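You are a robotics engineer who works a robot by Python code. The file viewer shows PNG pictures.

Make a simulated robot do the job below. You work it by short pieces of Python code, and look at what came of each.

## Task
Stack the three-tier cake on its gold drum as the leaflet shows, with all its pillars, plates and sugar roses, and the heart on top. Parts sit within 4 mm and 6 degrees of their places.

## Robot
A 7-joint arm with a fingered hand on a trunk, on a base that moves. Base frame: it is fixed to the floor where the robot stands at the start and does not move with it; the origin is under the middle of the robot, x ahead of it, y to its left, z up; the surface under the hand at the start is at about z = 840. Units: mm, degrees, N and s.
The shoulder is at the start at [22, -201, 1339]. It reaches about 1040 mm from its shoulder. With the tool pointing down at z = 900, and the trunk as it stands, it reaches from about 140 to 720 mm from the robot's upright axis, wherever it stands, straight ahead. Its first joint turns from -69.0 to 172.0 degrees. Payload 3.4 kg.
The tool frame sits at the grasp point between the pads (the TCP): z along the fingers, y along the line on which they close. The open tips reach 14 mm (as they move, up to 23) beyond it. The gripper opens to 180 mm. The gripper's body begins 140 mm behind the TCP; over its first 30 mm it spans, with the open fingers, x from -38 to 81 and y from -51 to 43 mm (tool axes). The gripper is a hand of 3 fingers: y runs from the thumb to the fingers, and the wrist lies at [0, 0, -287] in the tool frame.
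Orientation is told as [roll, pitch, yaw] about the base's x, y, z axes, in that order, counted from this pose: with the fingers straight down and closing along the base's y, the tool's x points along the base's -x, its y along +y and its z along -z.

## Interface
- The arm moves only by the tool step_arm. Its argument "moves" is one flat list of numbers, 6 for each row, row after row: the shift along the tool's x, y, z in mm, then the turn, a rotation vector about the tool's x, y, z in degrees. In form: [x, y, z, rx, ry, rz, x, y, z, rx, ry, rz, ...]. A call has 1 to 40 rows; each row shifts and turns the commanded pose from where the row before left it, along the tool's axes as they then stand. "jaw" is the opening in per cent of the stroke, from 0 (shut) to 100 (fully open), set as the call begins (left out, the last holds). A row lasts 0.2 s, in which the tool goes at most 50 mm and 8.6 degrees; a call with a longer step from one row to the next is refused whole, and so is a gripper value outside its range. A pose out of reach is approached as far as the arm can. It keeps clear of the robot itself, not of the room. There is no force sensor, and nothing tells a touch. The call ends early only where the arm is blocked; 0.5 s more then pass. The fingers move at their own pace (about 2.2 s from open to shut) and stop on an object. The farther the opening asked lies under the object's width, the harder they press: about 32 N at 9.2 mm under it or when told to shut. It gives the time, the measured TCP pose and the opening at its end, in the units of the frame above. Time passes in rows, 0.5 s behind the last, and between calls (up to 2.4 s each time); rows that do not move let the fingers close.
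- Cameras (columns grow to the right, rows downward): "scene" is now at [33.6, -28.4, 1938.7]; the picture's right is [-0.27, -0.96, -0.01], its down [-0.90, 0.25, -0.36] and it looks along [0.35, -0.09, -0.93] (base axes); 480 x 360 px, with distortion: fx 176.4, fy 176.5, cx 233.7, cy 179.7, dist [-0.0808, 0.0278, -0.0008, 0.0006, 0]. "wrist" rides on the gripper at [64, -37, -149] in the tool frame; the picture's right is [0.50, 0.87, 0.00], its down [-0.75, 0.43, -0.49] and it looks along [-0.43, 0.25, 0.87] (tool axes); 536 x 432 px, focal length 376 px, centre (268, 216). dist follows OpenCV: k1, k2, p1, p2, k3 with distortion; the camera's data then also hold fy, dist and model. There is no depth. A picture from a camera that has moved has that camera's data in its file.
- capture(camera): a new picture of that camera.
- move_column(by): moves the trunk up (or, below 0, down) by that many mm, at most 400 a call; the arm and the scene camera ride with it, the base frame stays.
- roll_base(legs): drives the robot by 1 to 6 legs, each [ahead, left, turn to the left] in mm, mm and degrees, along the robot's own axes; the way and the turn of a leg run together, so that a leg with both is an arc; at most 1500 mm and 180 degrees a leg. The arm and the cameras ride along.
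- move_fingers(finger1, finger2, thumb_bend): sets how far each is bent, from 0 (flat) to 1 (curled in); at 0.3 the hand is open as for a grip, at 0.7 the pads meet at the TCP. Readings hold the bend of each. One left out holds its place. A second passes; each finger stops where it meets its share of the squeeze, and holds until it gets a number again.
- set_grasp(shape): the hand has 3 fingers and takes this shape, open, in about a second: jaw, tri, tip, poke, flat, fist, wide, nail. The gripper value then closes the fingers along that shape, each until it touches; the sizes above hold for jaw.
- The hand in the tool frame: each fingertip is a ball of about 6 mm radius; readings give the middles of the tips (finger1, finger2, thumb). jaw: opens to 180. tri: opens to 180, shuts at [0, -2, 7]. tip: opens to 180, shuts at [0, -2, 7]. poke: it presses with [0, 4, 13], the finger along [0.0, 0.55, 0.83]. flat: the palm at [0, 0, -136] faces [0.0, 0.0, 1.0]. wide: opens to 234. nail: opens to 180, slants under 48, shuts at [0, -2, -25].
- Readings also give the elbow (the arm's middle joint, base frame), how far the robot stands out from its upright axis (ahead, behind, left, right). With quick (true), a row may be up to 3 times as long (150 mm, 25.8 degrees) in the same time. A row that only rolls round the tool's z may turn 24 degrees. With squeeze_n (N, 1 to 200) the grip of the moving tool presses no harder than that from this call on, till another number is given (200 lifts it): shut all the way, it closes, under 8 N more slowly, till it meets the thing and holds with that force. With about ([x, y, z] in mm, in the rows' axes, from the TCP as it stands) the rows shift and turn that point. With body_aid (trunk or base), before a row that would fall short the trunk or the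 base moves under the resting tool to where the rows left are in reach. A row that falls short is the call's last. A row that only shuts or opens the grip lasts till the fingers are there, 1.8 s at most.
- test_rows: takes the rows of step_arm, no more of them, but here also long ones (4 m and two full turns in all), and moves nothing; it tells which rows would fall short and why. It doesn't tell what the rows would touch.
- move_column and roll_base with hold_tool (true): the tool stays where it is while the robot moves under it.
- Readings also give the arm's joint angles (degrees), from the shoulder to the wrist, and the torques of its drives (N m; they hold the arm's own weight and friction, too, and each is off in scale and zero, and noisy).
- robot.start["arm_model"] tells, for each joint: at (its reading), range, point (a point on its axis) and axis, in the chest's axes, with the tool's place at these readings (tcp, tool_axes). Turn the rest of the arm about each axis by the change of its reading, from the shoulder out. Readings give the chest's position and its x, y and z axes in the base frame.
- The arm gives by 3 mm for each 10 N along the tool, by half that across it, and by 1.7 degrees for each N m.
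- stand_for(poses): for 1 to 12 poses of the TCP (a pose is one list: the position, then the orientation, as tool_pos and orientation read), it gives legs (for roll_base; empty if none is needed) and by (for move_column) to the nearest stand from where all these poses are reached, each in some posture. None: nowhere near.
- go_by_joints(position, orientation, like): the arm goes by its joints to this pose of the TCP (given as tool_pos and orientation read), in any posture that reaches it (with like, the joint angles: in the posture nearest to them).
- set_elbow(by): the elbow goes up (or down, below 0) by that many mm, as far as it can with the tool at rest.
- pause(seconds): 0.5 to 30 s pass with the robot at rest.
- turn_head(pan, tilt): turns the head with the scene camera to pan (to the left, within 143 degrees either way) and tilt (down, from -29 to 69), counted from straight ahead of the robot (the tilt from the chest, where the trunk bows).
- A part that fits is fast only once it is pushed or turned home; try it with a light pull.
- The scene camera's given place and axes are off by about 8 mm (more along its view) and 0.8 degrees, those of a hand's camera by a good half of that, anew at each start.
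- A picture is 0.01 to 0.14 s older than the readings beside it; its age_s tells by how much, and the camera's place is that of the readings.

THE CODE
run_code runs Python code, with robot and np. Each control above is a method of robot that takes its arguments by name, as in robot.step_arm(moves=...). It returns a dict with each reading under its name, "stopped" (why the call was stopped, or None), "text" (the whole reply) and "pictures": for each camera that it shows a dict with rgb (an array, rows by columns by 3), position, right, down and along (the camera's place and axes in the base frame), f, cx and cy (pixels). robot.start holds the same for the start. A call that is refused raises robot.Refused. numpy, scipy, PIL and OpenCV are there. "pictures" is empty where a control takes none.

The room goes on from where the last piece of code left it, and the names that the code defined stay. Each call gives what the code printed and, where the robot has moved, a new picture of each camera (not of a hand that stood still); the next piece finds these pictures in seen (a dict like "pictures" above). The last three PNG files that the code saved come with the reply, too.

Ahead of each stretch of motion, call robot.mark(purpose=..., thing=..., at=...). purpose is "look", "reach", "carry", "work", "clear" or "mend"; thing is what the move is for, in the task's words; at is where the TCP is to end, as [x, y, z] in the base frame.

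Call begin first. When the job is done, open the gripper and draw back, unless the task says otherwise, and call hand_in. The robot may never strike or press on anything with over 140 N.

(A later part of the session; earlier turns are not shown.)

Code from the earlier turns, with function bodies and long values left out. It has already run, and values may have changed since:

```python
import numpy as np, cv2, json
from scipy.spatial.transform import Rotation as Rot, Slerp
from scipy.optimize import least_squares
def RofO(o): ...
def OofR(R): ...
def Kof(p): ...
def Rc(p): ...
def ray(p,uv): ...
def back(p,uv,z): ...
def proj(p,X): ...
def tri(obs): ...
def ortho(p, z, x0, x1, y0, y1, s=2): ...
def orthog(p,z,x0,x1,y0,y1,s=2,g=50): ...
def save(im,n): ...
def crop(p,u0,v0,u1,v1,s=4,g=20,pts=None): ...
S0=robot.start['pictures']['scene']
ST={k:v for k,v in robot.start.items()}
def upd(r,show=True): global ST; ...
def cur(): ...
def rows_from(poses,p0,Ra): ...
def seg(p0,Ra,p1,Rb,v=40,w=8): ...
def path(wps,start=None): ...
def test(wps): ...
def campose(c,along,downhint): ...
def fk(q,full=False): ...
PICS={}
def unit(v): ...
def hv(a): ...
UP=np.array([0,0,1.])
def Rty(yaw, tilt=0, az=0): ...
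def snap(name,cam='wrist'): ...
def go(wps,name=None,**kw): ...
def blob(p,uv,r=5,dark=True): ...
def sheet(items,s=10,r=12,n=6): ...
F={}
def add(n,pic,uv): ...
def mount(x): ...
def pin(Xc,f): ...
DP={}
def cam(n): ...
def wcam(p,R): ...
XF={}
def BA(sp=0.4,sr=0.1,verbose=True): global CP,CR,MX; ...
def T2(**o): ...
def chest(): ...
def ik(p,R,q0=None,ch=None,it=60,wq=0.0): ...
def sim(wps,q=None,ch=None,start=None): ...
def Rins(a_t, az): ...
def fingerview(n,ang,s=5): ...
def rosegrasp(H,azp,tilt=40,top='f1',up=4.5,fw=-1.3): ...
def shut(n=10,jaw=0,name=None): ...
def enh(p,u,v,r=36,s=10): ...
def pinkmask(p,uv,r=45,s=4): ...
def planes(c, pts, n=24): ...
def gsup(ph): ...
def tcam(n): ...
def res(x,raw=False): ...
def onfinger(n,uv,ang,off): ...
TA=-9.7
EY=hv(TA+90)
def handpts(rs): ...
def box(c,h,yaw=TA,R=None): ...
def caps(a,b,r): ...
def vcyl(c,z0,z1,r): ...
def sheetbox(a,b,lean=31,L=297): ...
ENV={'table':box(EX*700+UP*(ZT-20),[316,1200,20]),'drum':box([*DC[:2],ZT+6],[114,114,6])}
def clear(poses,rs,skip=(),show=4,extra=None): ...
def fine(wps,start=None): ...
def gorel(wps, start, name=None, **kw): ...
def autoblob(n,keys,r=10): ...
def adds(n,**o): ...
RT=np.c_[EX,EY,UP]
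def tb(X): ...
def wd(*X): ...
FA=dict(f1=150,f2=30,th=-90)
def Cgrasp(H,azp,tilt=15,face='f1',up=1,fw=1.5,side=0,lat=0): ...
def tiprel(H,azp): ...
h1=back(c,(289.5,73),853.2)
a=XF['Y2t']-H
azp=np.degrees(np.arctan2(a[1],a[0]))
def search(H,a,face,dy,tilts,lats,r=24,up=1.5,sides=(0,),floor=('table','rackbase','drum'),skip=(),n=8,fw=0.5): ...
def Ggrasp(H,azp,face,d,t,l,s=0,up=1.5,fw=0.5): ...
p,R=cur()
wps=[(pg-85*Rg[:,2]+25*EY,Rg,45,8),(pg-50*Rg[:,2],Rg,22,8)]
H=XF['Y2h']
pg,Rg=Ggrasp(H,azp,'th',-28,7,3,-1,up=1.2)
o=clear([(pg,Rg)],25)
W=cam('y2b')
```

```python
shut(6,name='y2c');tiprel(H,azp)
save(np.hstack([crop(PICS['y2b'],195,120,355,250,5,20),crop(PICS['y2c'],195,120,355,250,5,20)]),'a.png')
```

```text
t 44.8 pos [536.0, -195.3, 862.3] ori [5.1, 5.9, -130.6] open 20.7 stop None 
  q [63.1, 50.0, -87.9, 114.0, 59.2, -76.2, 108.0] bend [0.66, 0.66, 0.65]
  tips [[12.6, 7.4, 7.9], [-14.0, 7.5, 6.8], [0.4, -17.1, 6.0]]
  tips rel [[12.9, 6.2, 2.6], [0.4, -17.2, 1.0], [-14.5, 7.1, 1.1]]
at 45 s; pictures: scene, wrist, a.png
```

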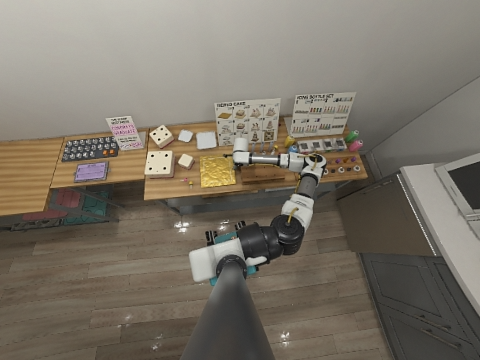

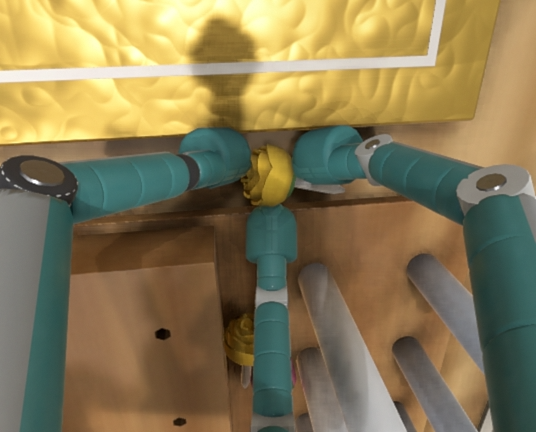

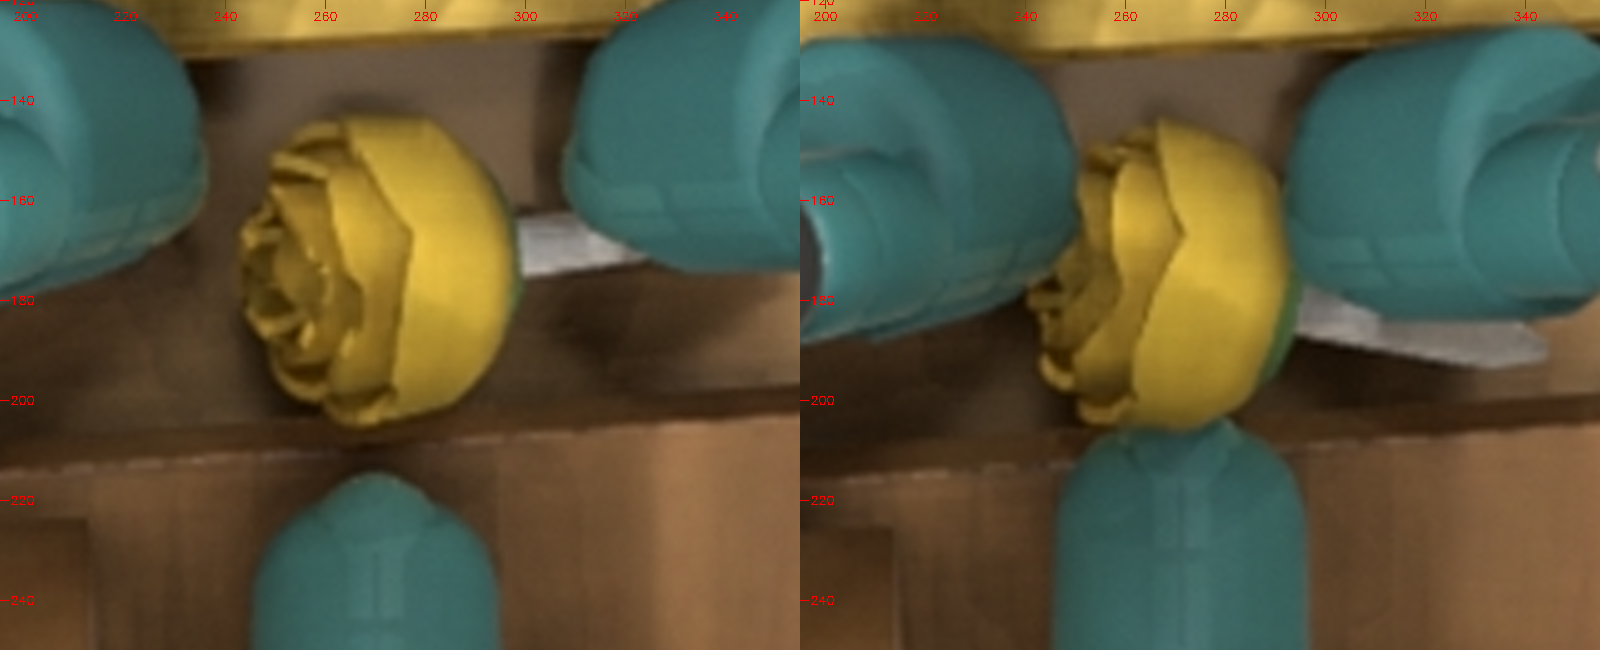

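```python
SP=[(XF['leafBL'],(218.2,145.4)),(XF['leafBR'],(275.6,140.1)),(XF['dFR'],(235.3,182.6)),(XF['dBR'],(231.6,153.6)),(wd(425.5,147,851.3),(200.6,186.8)),(wd(654,147.5,851),(199.3,156.2)),(XF['hF0'],(247,177)),(XF['hF1'],(256,175.9)),(XF['hB0'],(245.8,168.3)),(XF['hB2'],(263.9,166.8)),(XF['S0'],(244.8,153.7)),(XF['pl0'],(243.4,143.9)),(XF['pl1'],(253.1,143.2)),(XF['pl2'],(261.9,142.5)),(XF['P2h'],(220.3,169)),(h1,(184.9,179.3)),(XF['P3h'],(279.4,154.2))]
def scam(p,x):
    M=Rc(p)@Rot.from_rotvec(np.radians(x[:3])).as_matrix();q=dict(p);q.update(position=p['position']+Rc(p)@x[3:6],right=M[:,0],down=M[:,1],along=M[:,2]);return q
X=np.array([a for a,b in SP]);U=np.array([b for a,b in SP])
s=least_squares(lambda x:np.r_[((proj(scam(S0,x),X)-U)/0.3).ravel(),x[:3]/0.8,x[3:]/8],np.zeros(6));SX=s.x;SC=scam(S0,SX);print(SX,(proj(SC,X)-U).std())
def orthot(p,z,x0,x1,y0,y1,s=2,g=50,pts=None,lab=True):
    xs=np.arange(x1,x0,-1/s);ys=np.arange(y1,y0,-1/s);X,Y=np.meshgrid(xs,ys,indexing='ij')
    uv=proj(p,np.c_[X.ravel(),Y.ravel(),np.full(X.size,z)]@RT.T).reshape(*X.shape,2).astype(np.float32)
    im=cv2.remap(p['rgb'],uv[...,0],uv[...,1],cv2.INTER_CUBIC)
    if g:
        for x in np.arange(np.ceil(x0/g)*g,x1,g):
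            r=int(round((x1-x)*s));cv2.putText(im,'%d'%x,(2,r+4),0,0.4,(255,0,0),1)
            for y in np.arange(np.ceil(y0/g)*g,y1,g): cv2.drawMarker(im,(int(round((y1-y)*s)),r),(0,0,255),cv2.MARKER_CROSS,6,1)
        for y in np.arange(np.ceil(y0/g)*g,y1,g): cv2.putText(im,'%d'%y,(int(round((y1-y)*s))-14,12),0,0.4,(255,0,0),1)
    if pts is not None:
        for q in pts: cv2.drawMarker(im,(int(round((y1-q[1])*s)),int(round((x1-q[0])*s))),(0,255,0),cv2.MARKER_CROSS,9,1)
    return im
save(np.hstack([orthot(SC,840,380,1000,-20,560,1.4),orthot(SC,915,380,1000,-20,560,1.4)]),'a.png')
```

```text
[-0.3  0.4  0.3  6.5 -1.9 -3.5] 0.2690883883698082
at 45 s; pictures: a.png
```

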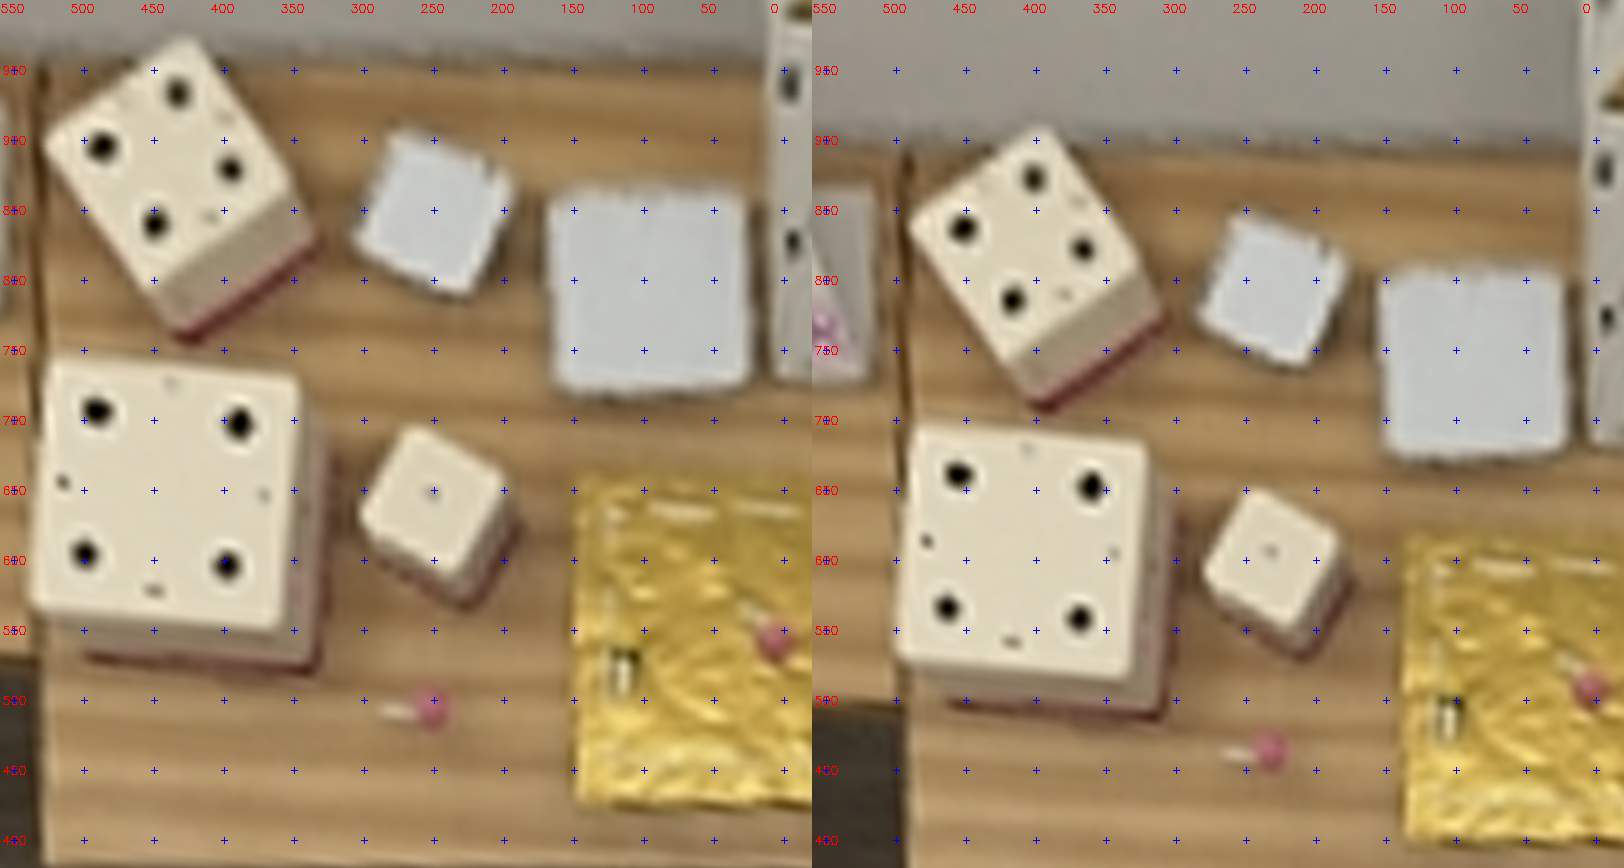

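```python
ENV['tier1']=box(wd(609,413,875),[86,86,36],TA-4.8);ENV['tier2']=box(wd(845,414,870),[61,61,31],TA+34);ENV['tier3']=box(wd(613,236,866),[40,40,26],TA-30)
ENV['plate1']=box(wd(785,94,848),[71,71,8],TA+2);ENV['plate2']=box(wd(840,247,848),[47,47,8],TA-20);ENV['wall']=box(wd(1005,0,1200),[50,2000,1200])
p,R=cur();Rz=Rot.from_euler('z',12,degrees=True).as_matrix();R2=Rz@R;tgt=wd(440,345,853.8)+Rz@(p-H)+[0,0,0.5]
wps=[(p-55*R[:,2],R,20,8),(p-65*R[:,2]+60*EY,R,35,8),(tgt+[0,0,45],R2,45,8),(tgt+[0,0,6],R2,16,8),(tgt,R2,3,8)]
o=clear(fine(wps),20,show=6);sim(wps)
robot.mark(purpose='carry',thing='yellow sugar rose out of the cake\'s way',at=tgt.round().tolist())
go(wps,'y2d');print(ST['fingertips'])
```

```text
clear [(7.8, 'table', 'thball', 71), (8.7, 'drum', 'thball', 0), (9.5, 'rackbase', 'f2ball', 0), (11.8, 'block', 'f2pad', 1), (14.0, 'S0', 'f2mid', 0), (32.6, 'Y1', 'thball', 47)] of 72
  sim [ 528.6 -196.4  916.8] [ 67.  53. -85. 119.  64. -80. 108.] err 0.0 elbow [ 259.4 -486.4 1239.6]
  sim [ 537.4 -137.5  926.7] [ 68.  45. -85. 117.  64. -84. 113.] err 0.0 elbow [ 295.6 -449.4 1232. ]
  sim [491.3 264.2 907.8] [ 69.  -9. -92.  83.  62. -86. 121.] err 0.0 elbow [ 372.7 -108.  1202.2]
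  sim [491.3 264.2 868.8] [ 66.  -9. -94.  80.  59. -83. 120.] err 0.0 elbow [ 364.6 -104.6 1185. ]
  sim [491.3 264.2 862.8] [ 66.  -9. -95.  79.  59. -82. 120.] err 0.0 elbow [ 363.2 -103.9 1182.4]
t 49.8 pos [487.6, 264.7, 863.7] ori [4.7, 6.0, -118.7] open 20.3 stop None 
  q [65.8, -9.5, -94.7, 79.7, 58.9, -82.8, 120.8] bend [0.66, 0.65, 0.65]
  err [-3.7  0.5  0.9] [ 0.3  0.3 -0.1]
[[13.2, 8.7, 8.1], [-14.2, 8.4, 7.5], [0.4, -17.1, 6.0]]
at 50 s; pictures: scene, wrist
```

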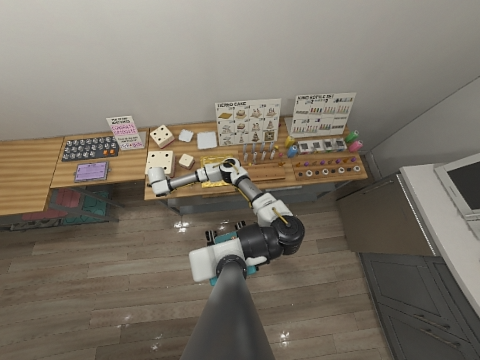

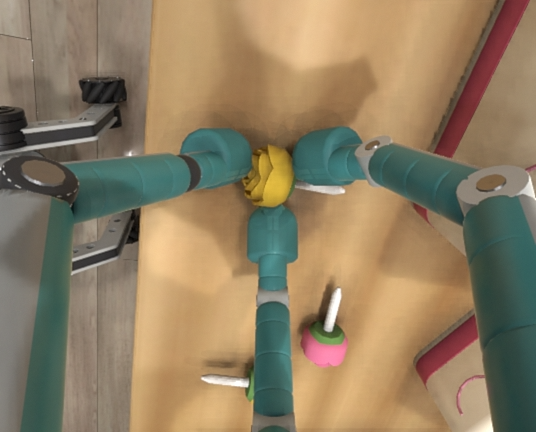

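```python
p,R=cur()
robot.mark(purpose='clear',thing='yellow sugar rose',at=(p-50*R[:,2]).round().tolist())
upd(robot.step_arm(moves=[0]*6,jaw=20))
go([(p-50*R[:,2],R,25,8)],'y2e')
s=snap('s6','scene');s=scam(s,SX)
save(crop(s,120,175,400,280,6,20),'a.png')
save(orthot(s,0,100,900,-900,700,1,100),'b.png')
```

```text
t 50.9 pos [487.5, 264.7, 863.9] ori [4.7, 5.9, -118.7] open 34.8 stop None 
  q [65.8, -9.6, -94.7, 79.6, 59.0, -82.8, 120.7] bend [0.62, 0.62, 0.62]
t 52.0 pos [482.5, 262.2, 912.9] ori [4.8, 6.2, -118.5] open 34.9 stop None 
  q [69.6, -8.1, -91.8, 85.6, 61.9, -87.1, 123.1] bend [0.62, 0.62, 0.62]
  err [ 1.   0.1 -0.4] [ 0.1 -0.2  0.2]
at 52 s; pictures: scene, wrist, a.png, b.png
```

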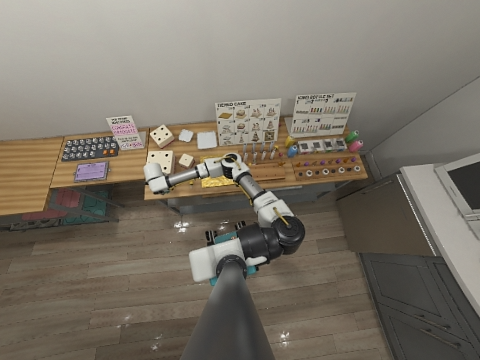

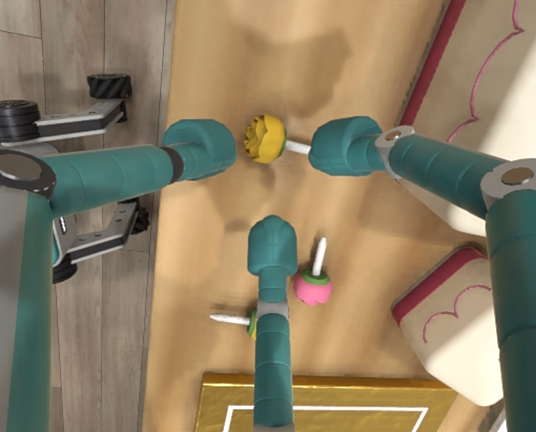

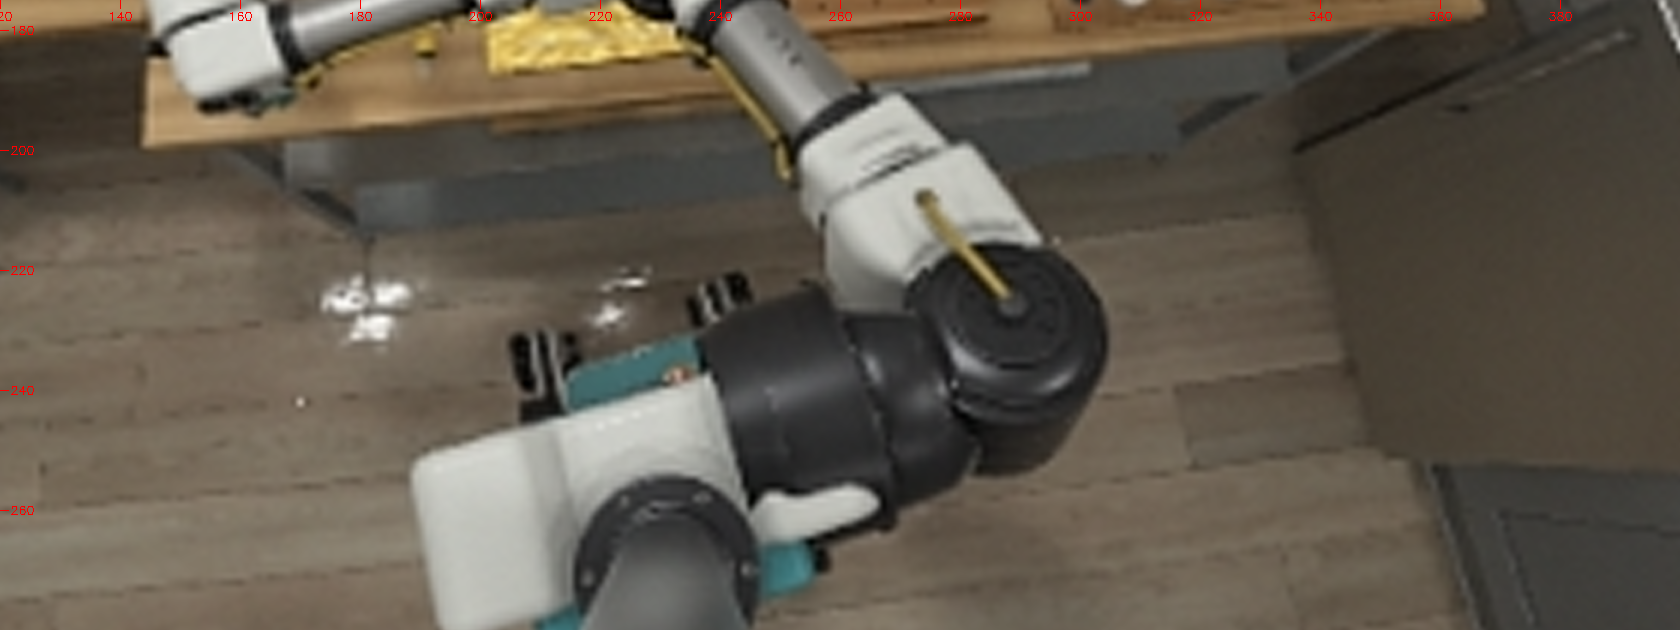

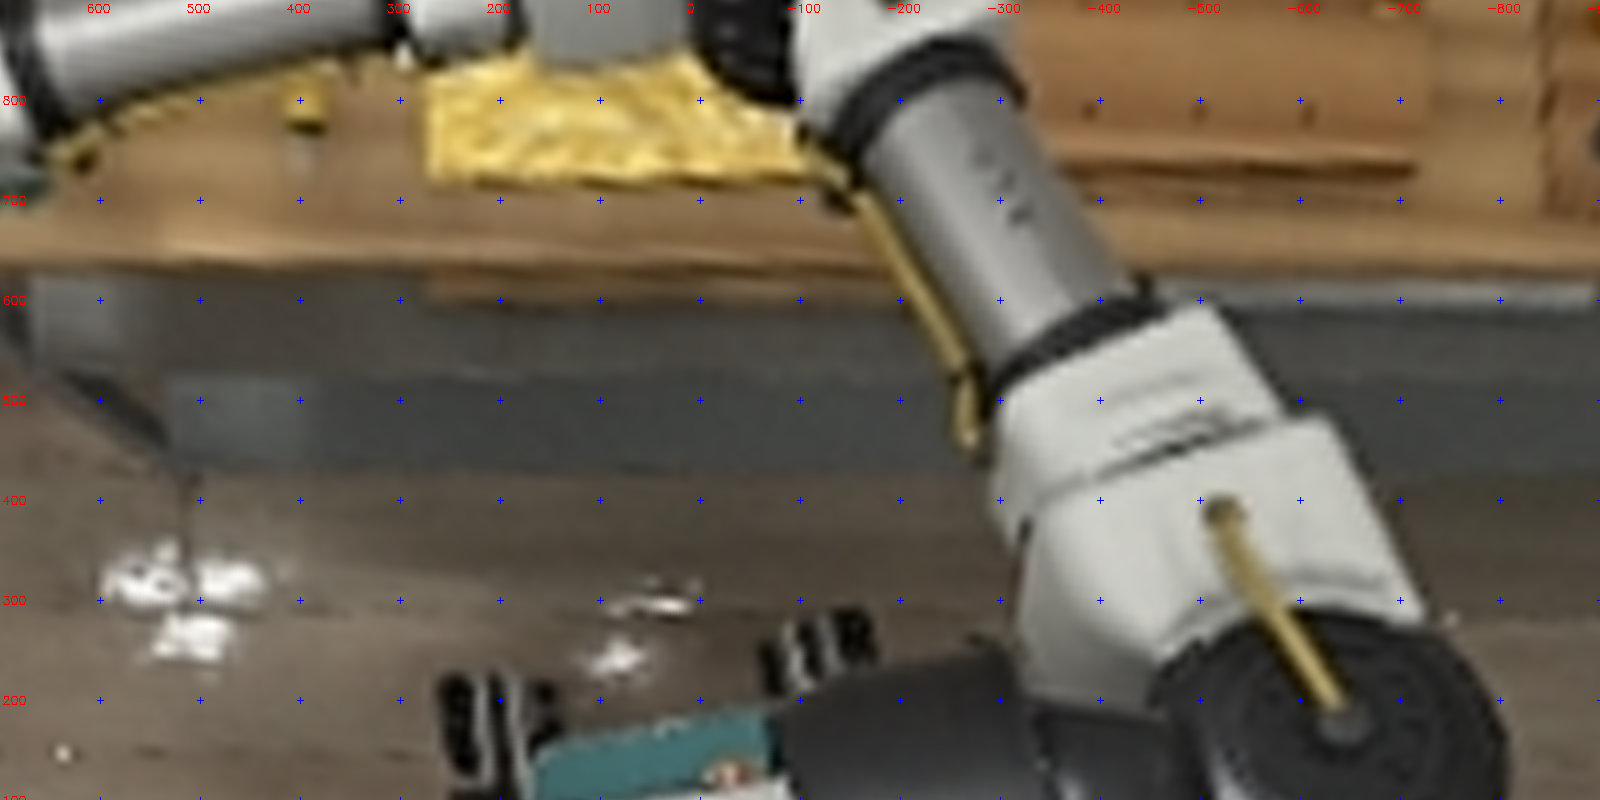

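```python
def leg_to(Xt,Yt,head=TA):
    x,y,h=ST['robot x, y, heading'];d=wd(Xt,Yt,0)[:2]-[x,y];t=head-h;m=np.radians(h+t/2)
    k=1 if abs(t)<1e-3 else np.radians(t/2)/np.sin(np.radians(t/2))
    return [round(float(k*(d[0]*np.cos(m)+d[1]*np.sin(m))),1),round(float(k*(-d[0]*np.sin(m)+d[1]*np.cos(m))),1),round(float(t),1)]
def roll(Xt,Yt,head=TA,**kw):
    L=leg_to(Xt,Yt,head);print('leg',L);r=robot.roll_base(legs=[L],**kw);upd(r);x,y,h=ST['robot x, y, heading'];print('  base',tb([x,y,0]),h,ST['chest position']);return r
yawT=TA-4.8-45-FA['f2']
p=np.array([485,300,1085.]);R=Rty(yawT+9.8)
wps=[(np.array(ST['tool_pos'])+[0,0,60],cur()[1],30,8),(p,R,35,8)];clear(fine(wps)[8:],96);sim(wps)
robot.mark(purpose='reach',thing='bottom tier',at=wd(618,402,897).round().tolist())
go(wps,jaw=100,squeeze_n=200)
roll(100,130);snap('t1a');print(tb(ST['tool_pos']))
save(crop(PICS['t1a'],0,0,536,432,3,20),'a.png')
```

```text
clear [(71.3, 'tier1', 'f1ball', 0), (101.0, 'P1', 'f2ball', 0), (102.2, 'Y1', 'f2ball', 0), (122.7, 'table', 'f2ball', 0)] of 15
  sim [482.5 262.2 972.9] [ 74.  -7. -87.  90.  66. -92. 124.] err 0.0 elbow [ 387.4 -115.9 1230.9]
  sim [ 485.  300. 1085.] [ 87. -17. -81.  73.  84. -99.  79.] err 0.0 elbow [ 383.1  -50.7 1322.4]
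t 54.1 pos [485.3, 300.3, 1086.9] ori [0.4, 0.0, -79.7] open 179.0 stop None 
  q [87.9, -18.2, -81.5, 71.8, 84.3, -98.0, 79.0] bend [0.3, 0.3, 0.28]
  err [0.3 0.3 1.9] [ 0.1 -0.4 -0. ]
leg [111.1, 120.5, -9.8]
t 56.3 pos [646.8, 325.9, 1086.0] ori [0.2, -0.2, -89.3] open 179.0 stop None 
  q [88.0, -18.4, -81.5, 71.6, 84.5, -98.2, 79.0] bend [0.3, 0.3, 0.28]
  base [ 96.5 132.7   0. ] -9.6 [125.3, 108.7, 1337.7]
[ 582.6  430.2 1086. ]
at 56 s; pictures: scene, wrist, a.png
```

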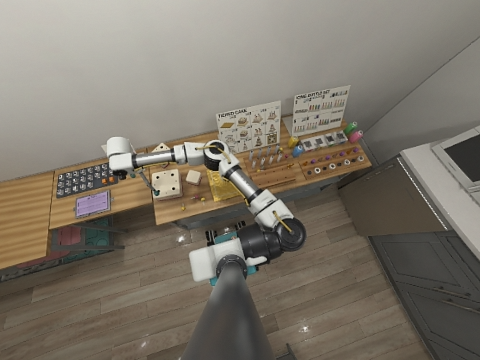

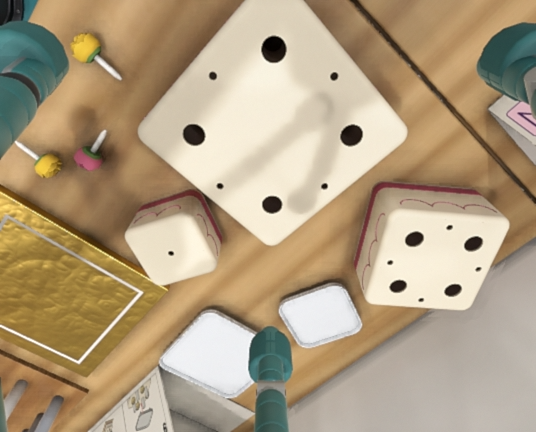

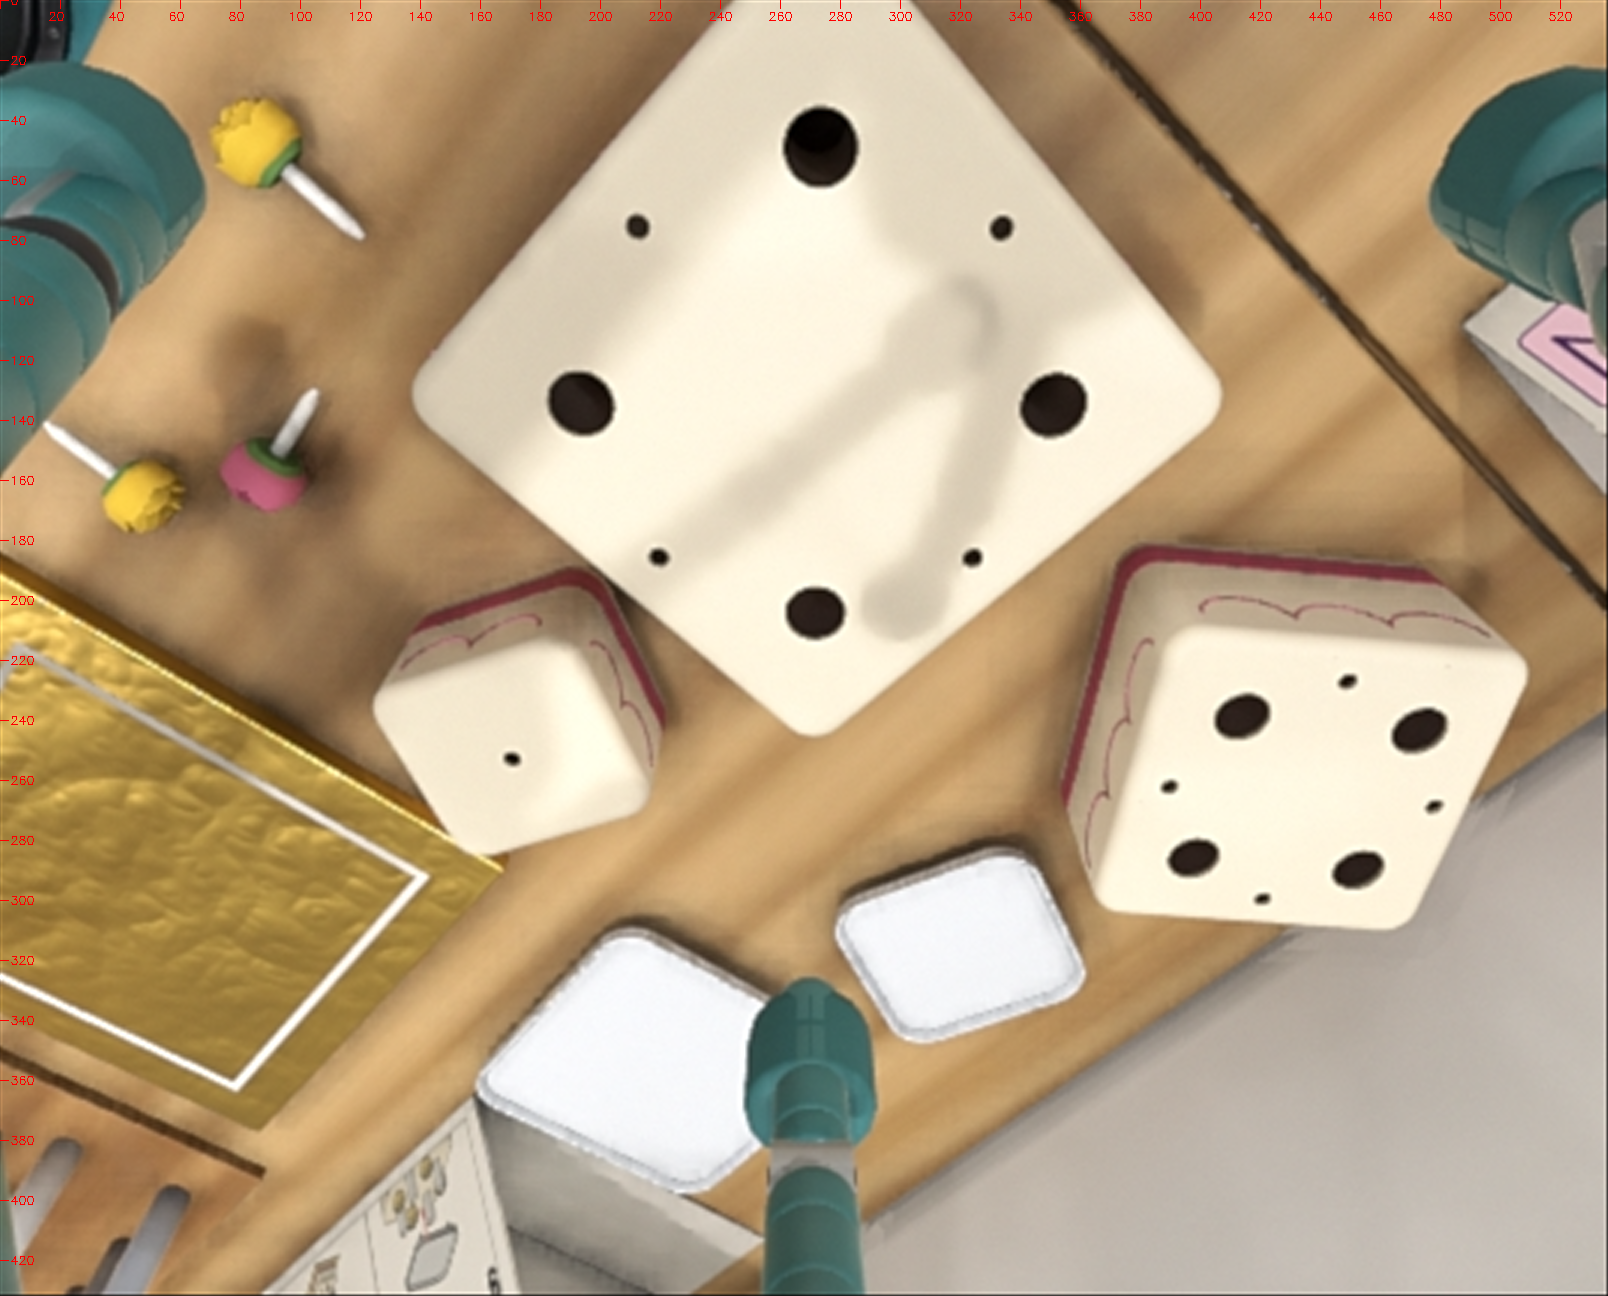

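```python
P=PICS['t1a']
for k,uv,r in [('aFL',(273.7,49),17),('aFR',(193.7,134.3),15),('aBL',(351.3,135),15),('aBR',(271.7,204.3),13),('aF',(212.6,75.5),7),('aL',(333.8,76),7),('aR',(219.7,185.7),6),('aB',(324.3,185.8),6),('b1',(414,239),13),('b2',(473,243.7),13),('b3',(452.7,290),12),('b4',(398,286),12),('b12',(449.3,227.2),6),('b23',(478,268.8),6),('b34',(421,299.6),5),('b41',(390,262.3),5),('c0',(170.7,253),6)]: add(k,'t1a',blob(P,uv,r))
adds('lBL',t1a=(140.7,292.3));adds('lBR',t1a=(78.5,362));adds('dBR',t1a=(87,376.8));adds('leafBL',t1a=(158,367.3))
c=cam('t1a');print('pred',proj(c,[XF[k] for k in('lBL','lBR','dBR','leafBL')]))
for z in(905,910,915):
    q=tb(back(c,[F[k]['t1a'] for k in('aFL','aFR','aBR','aBL')],z));print(z,q.mean(0),np.linalg.norm(q-np.roll(q,1,0),axis=1),np.degrees(np.arctan2(*(q[3]+q[2]-q[0]-q[1])[1::-1])),tb(back(c,[(137.3,131.5),(407.2,131.5),(271.5,245.5)],z-2)))
```

```text
pred [[139.9 291.9]
 [ 77.  362.5]
 [ 85.5 377.4]
 [157.3 364.8]]
905 [607.5 405.9 905. ] [98.4 98.5 98.4 98.3] -4.5469303249130295 [[515.8 329.6 903. ]
 [696.6 485.4 903. ]
 [685.6 315.2 903. ]]
910 [606.5 407.1 910. ] [96.9 97.  96.9 96.8] -4.546930324913016 [[516.1 331.9 908. ]
 [694.1 485.3 908. ]
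 [683.3 317.8 908. ]]
915 [605.4 408.2 915. ] [95.3 95.4 95.4 95.3] -4.546930324913061 [[516.5 334.2 913. ]
 [691.7 485.2 913. ]
 [681.  320.3 913. ]]
at 56 s; pictures: none, as the robot has not moved
```

```python
upd(robot.set_grasp(shape='wide'));print(ST['fingertips'])
cT=wd(606.5,407,0);dg=TA-4.55-45;Rg=Rty(dg-FA['f2']);pg=cT+15.4*hv(dg)
go([(pg+955*UP,Rg,35,8)],'t1b');print(ST['fingertips'])
W=cam('t1b');save(crop(W,0,0,536,432,3,20),'a.png')
s=snap('s7','scene');save(crop(s,90,125,220,225,10,10),'b.png')
```

```text
t 57.2 pos [646.7, 325.4, 1086.0] ori [0.2, -0.2, -89.3] open 234.0 stop None 
  q [87.9, -18.3, -81.4, 71.6, 84.5, -98.2, 79.0] bend [0.1, 0.1, 0.31]
[[107.3, 61.7, -9.4], [-107.9, 62.0, -10.3], [-0.1, -124.9, -8.3]]
t 58.6 pos [673.2, 285.0, 958.1] ori [0.2, -0.2, -89.3] open 234.0 stop None 
  q [78.2, -14.1, -90.0, 69.9, 77.5, -88.8, 73.8] bend [0.1, 0.1, 0.31]
  err [-1.1 -0.8  3.1] [-0.2 -0.2 -0. ]
[[107.9, 61.7, -9.9], [-107.9, 62.0, -10.3], [-0.1, -124.9, -8.3]]
at 59 s; pictures: scene, wrist, a.png, b.png
```

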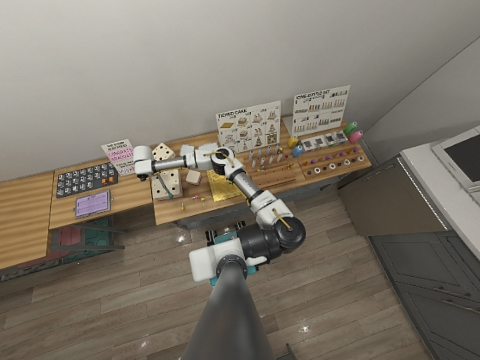

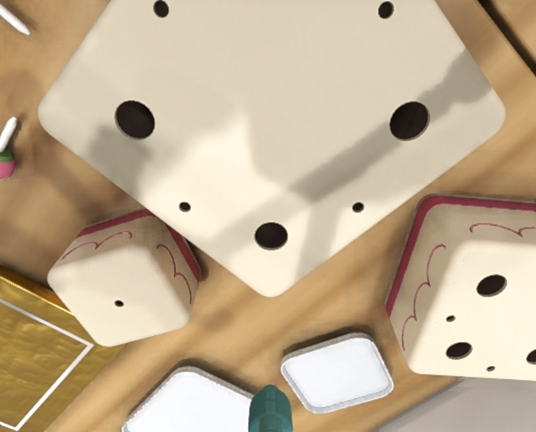

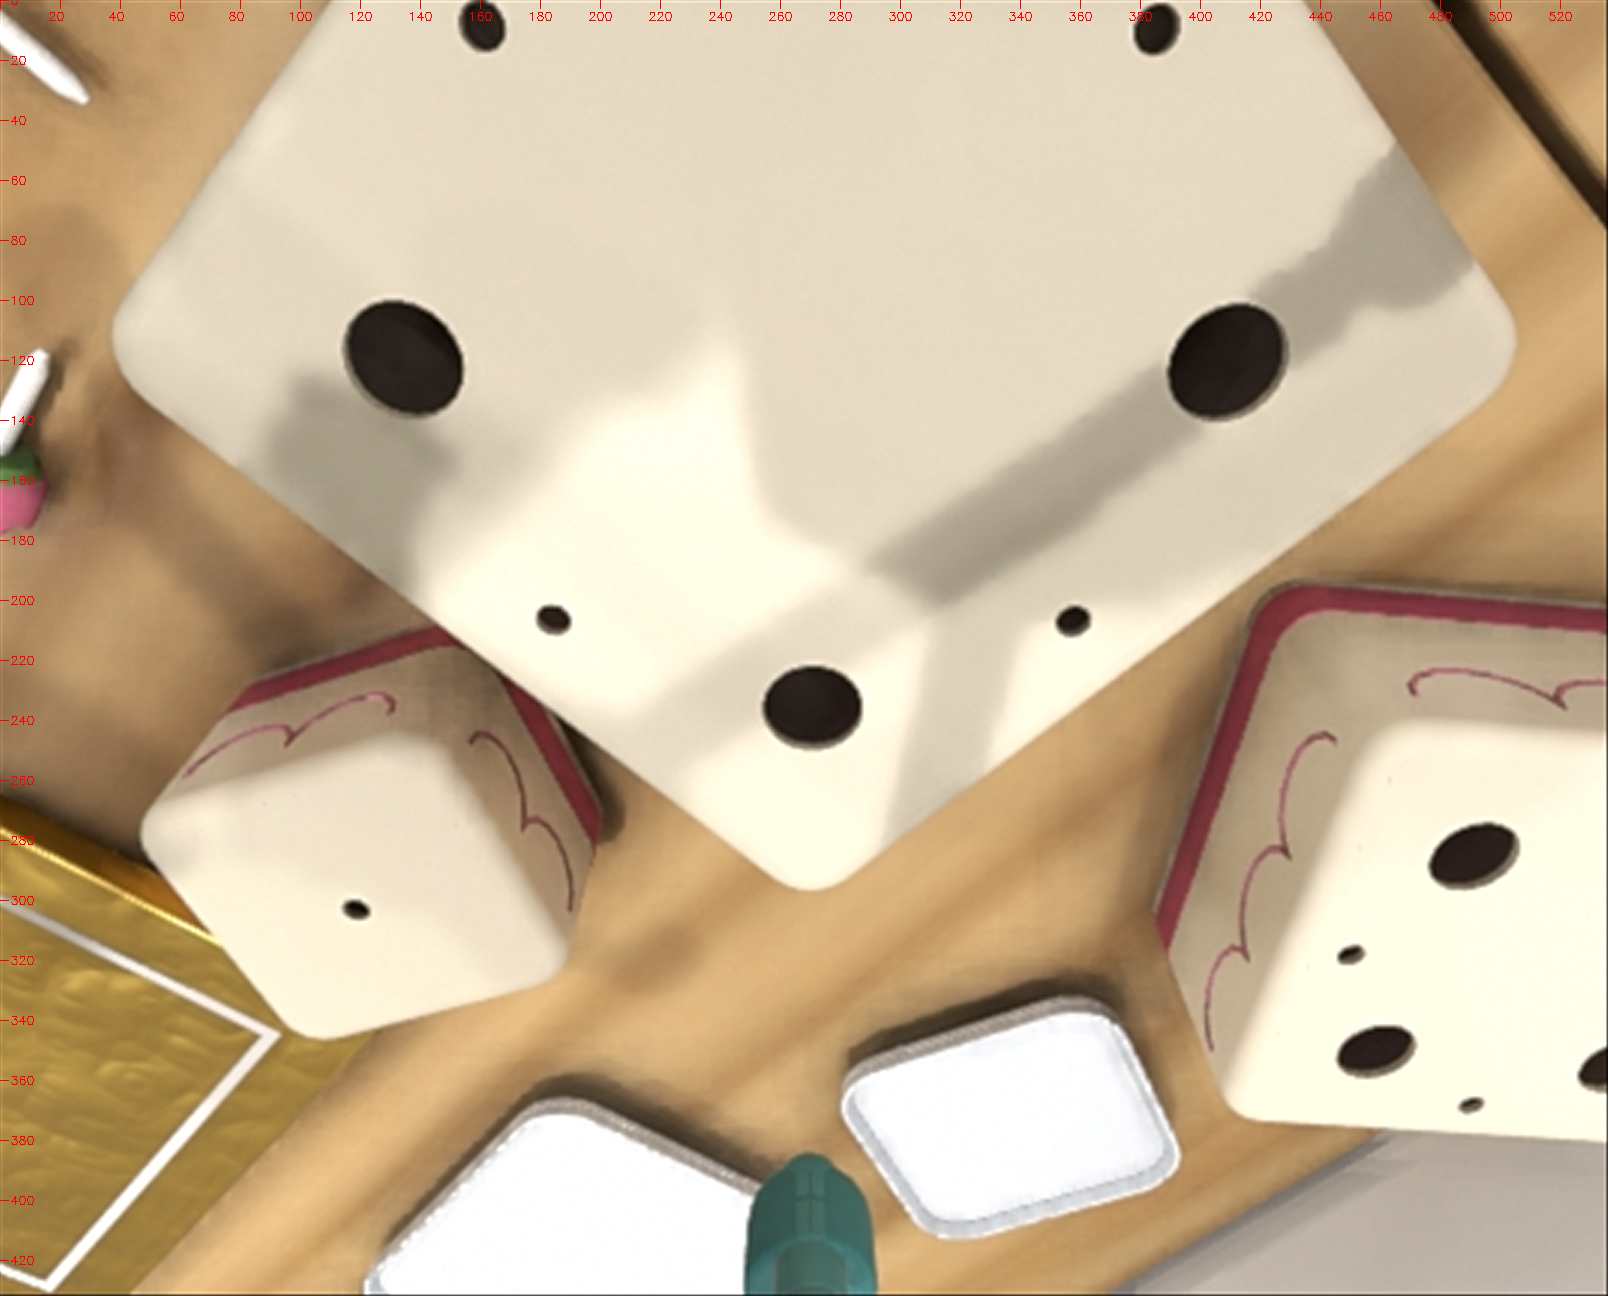

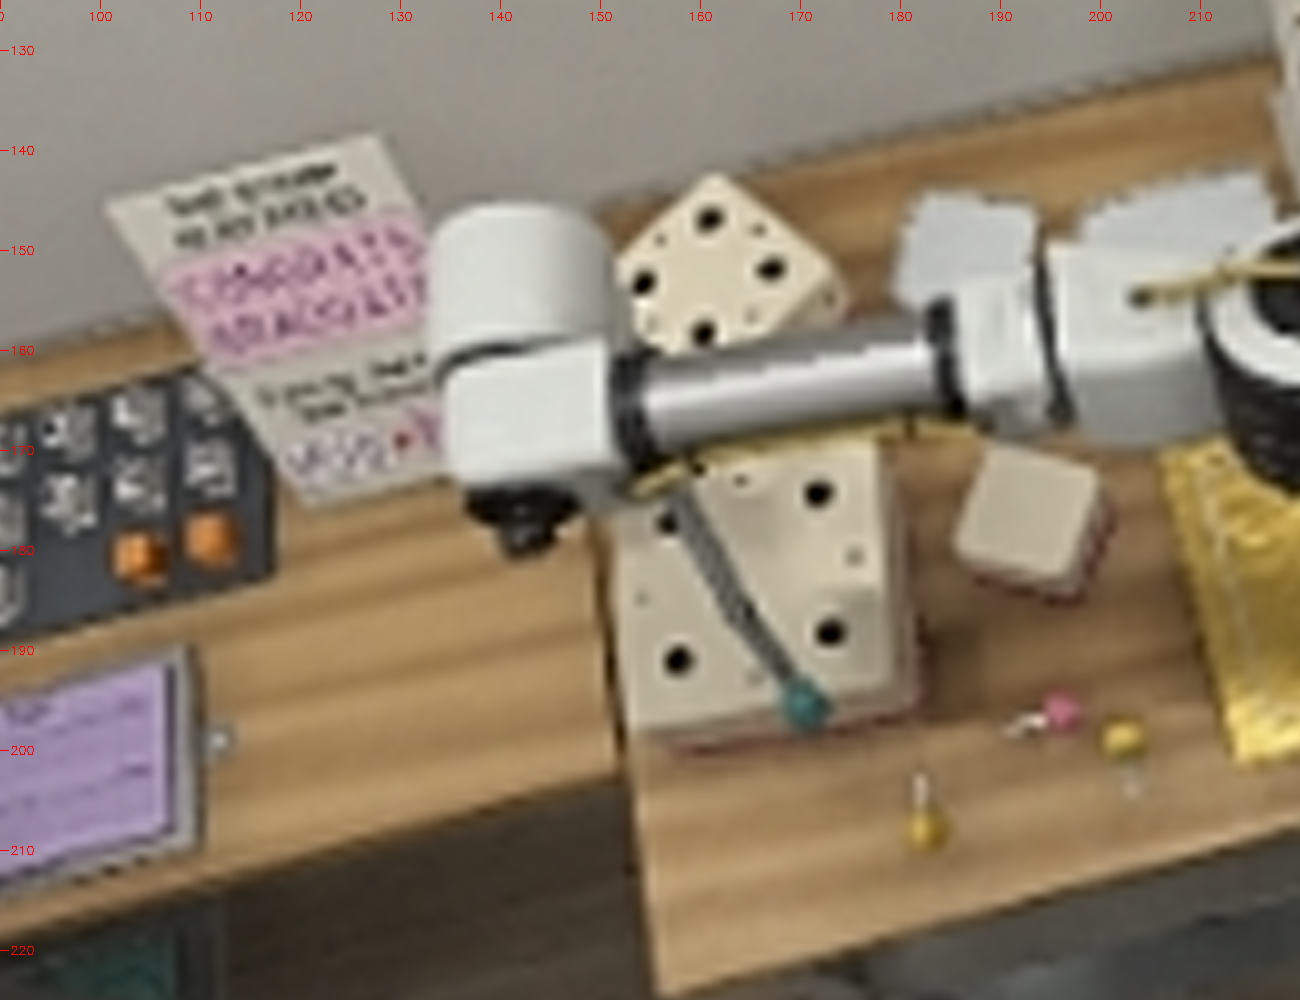

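```python
from scipy.ndimage import map_coordinates
def circ(n,uv,z,r,frac=0.72,ret=False,rng=(0.55,1.45)):
    # rim of a dark round hole in the level plane z, as a circle; returns its middle in pixels
    c=cam(n);g=PICS[n]['rgb'].astype(float).mean(2);C=back(c,np.array(uv,float),z);an=np.arange(48)*np.pi/24;rs=np.linspace(r*rng[0],r*rng[1],46)
    for it in range(3):
        X=C+np.stack([np.cos(an)[:,None]*rs,np.sin(an)[:,None]*rs,0*an[:,None]*rs],-1);q=proj(c,X.reshape(-1,3))
        ok=((q[:,0]>1)&(q[:,0]<534)&(q[:,1]>1)&(q[:,1]<430)).reshape(48,-1).all(1)
        I=map_coordinates(g,[q[:,1],q[:,0]],order=1).reshape(48,-1);lo=np.percentile(I[ok,:5],30);E=[];hi0=np.median(I[ok,-4:])
        for i in np.where(ok)[0]:
            hi=I[i,-4:].mean()
            if hi<0.75*hi0: continue
            th=lo+frac*(hi-lo);k=np.where(I[i]<th)[0]
            if len(k)==0 or k[-1]>=44: continue
            k=k[-1];rr=rs[k]+(th-I[i,k])/(I[i,k+1]-I[i,k])*(rs[1]-rs[0]);E.append(C[:2]+rr*np.array([np.cos(an[i]),np.sin(an[i])]))
        E=np.array(E);s=least_squares(lambda x:np.linalg.norm(E-x[:2],axis=1)-x[2],[*C[:2],r],loss='soft_l1',f_scale=0.15);C=np.array([*s.x[:2],z])
    return (proj(c,C),s.x[2],len(E),s.fun.std()) if ret else proj(c,C)
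for k,uv in dict(aFR=(134.6,119.3),aBL=(409.3,120.6),aBR=(271,235.8),aF=(160.7,8.5),aL=(385.4,9.6),aR=(184.6,206.4),aB=(357.7,206.8),b1=(491.3,285.3),b4=(458.7,350.4),b41=(450.3,318.2),b34=(490.4,368.2),c0=(118.7,303.3)).items(): add(k,'t1b',uv)
for k in [k for k in F if k[0] in 'abc' and k not in('blueT','blkBR')]:
    z=dict(a=910,b=900,c=890)[k[0]];r=8.6 if k in('aFL','aFR','aBL','aBR','b1','b2','b3','b4') else 3.1
    for n in F[k]:
        o=circ(n,F[k][n],z,r,ret=True,rng=(0.55,1.45) if r>5 else (0.2,1.9));F[k][n]=o[0];print(k,n,o[0],round(o[1],2),o[2],round(o[3],2),end=' | ')
    print()
adds('lBL',t1b=(90,345));adds('lBR',t1b=(15.8,428.3))
BA(0.7,0.15,False);print(DP['t1a'].round(2).tolist(),DP['t1b'].round(2).tolist())
for k in XF:
    if k[0] in 'abc': print(k,tb(XF[k]))
```

```text
aFL t1a [273.4  49.1] 9.89 48 0.05 | 
aFR t1a [193.6 134.6] 9.92 48 0.07 | aFR t1b [134.5 120.1] 10.2 40 0.08 | 
aBL t1a [351.2 135.1] 9.9 48 0.09 | aBL t1b [409.1 121.2] 10.2 48 0.06 | 
aBR t1a [271.7 204.3] 9.87 48 0.08 | aBR t1b [270.8 236.1] 10.19 48 0.06 | 
aF t1a [212.5  75.5] 3.36 48 0.04 | aF t1b [160.6   8.5] 3.53 32 0.03 | 
aL t1a [333.8  76. ] 3.34 48 0.04 | aL t1b [385.5   9.7] 3.52 33 0.03 | 
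aR t1a [219.5 185.6] 3.3 48 0.06 | aR t1b [184.4 206.5] 3.44 48 0.05 | 
aB t1a [324.1 185.9] 3.3 48 0.09 | aB t1b [357.6 207. ] 3.48 48 0.04 | 
b1 t1a [413.9 238.8] 9.86 48 0.09 | b1 t1b [491.1 285.5] 10.11 48 0.08 | 
b2 t1a [473.  243.5] 9.85 48 0.09 | 
b3 t1a [452.6 289.9] 9.79 48 0.12 | 
b4 t1a [397.7 285.9] 9.78 48 0.09 | b4 t1b [458.5 350.5] 10.06 48 0.08 | 
b12 t1a [449.1 227.1] 3.24 48 0.07 | 
b23 t1a [477.9 268.7] 3.25 48 0.09 | 
b34 t1a [420.7 299.5] 3.28 48 0.1 | b34 t1b [490.3 368.2] 3.4 48 0.07 | 
b41 t1a [389.7 262.1] 3.26 48 0.07 | b41 t1b [450.2 318.2] 3.36 48 0.07 | 
c0 t1a [170.6 252.9] 3.26 48 0.05 | c0 t1b [118.6 303.1] 3.41 48 0.05 | 
mount [-0.12, 0.28, -0.3, -6.01, 1.27, 6.16, 0.2] sd [0.09, 0.08, 0.08, 0.49, 0.44, 0.63, 0.21] rms 0.29 tips [[-0.3, 1.6], [-0.3, -0.6]]
[-0.03, 0.13, -0.02, -0.01, -0.26, 0.06] [-0.03, -0.0, 0.03, -0.2, 0.55, -0.31]
blueT [ 604.1 -487.3  944.6]
blkBR [ 534.1 -404.8  876.4]
aFR [553.6 365.7 920.2]
aBL [654.3 451.9 920.6]
aBR [646.8 358.7 921. ]
aF [537.5 414.1 920.5]
aL [609.3 475.5 920.3]
aR [598.9 342.  920. ]
aB [670.2 403.8 921.2]
b1 [784.5 418.7 911.4]
b4 [819.7 368.6 911.8]
b34 [854.1 372.8 911.9]
b41 [788.4 383.9 911.6]
c0 [611.1 236.1 900.4]
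at 59 s; pictures: none, as the robot has not moved
```

```python
cT=(XF['aFR']+XF['aBL']+XF['aF']+XF['aB']+XF['aL']+XF['aR'])/6
d1_=XF['aB']-XF['aF'];d2_=XF['aL']-XF['aR'];d3_=XF['aBL']-XF['aFR']
yT=np.mean([np.degrees(np.arctan2(d1_[1],d1_[0])),np.degrees(np.arctan2(d2_[1],d2_[0]))-90,np.degrees(np.arctan2(d3_[1],d3_[0]))-45]);print(tb(cT),yT,np.linalg.norm(d1_),np.linalg.norm(d2_),np.linalg.norm(d3_)/2**.5)
dg=yT-45;Rg=Rty(dg-FA['f2']);pg=cT*[1,1,0]+14*hv(dg)+889*UP
gorel([(pg+10*UP,Rg,25,8),(pg,Rg,10,8)],'t1b','t1c')
shut(18,name='t1d');print(ST['joint torques'])
save(np.hstack([crop(PICS['t1c'],0,0,536,432,1.5,0),crop(PICS['t1d'],0,0,536,432,1.5,0)]),'a.png')
s=snap('s8','scene');save(crop(s,120,140,200,210,14,10),'b.png')
```

```text
[604.  408.8 920.5] -14.154551029973677 133.09051994258778 133.86361081345405 93.67002295811338
t 59.9 pos [670.9, 290.3, 887.2] ori [-0.2, 0.0, -89.3] open 234.0 stop None 
  q [72.1, -16.0, -93.6, 63.9, 73.7, -83.8, 71.1] bend [0.1, 0.1, 0.31]
  err [-0.5  1.1 -1.8] [-0.   0.2 -0.1]
t 61.6 pos [671.0, 289.6, 887.0] ori [-0.4, 0.0, -89.6] open 210.3 stop None 
  q [72.2, -16.2, -93.5, 63.7, 73.8, -84.0, 71.2] bend [0.26, 0.23, 0.33]
  tips [[88.9, 50.9, 1.6], [-92.7, 51.6, -0.9], [0.0, -107.1, -0.6]]
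[20.15, -4.02, 8.61, 1.25, -1.12, 0.14, -0.21]
at 62 s; pictures: scene, wrist, a.png, b.png
```

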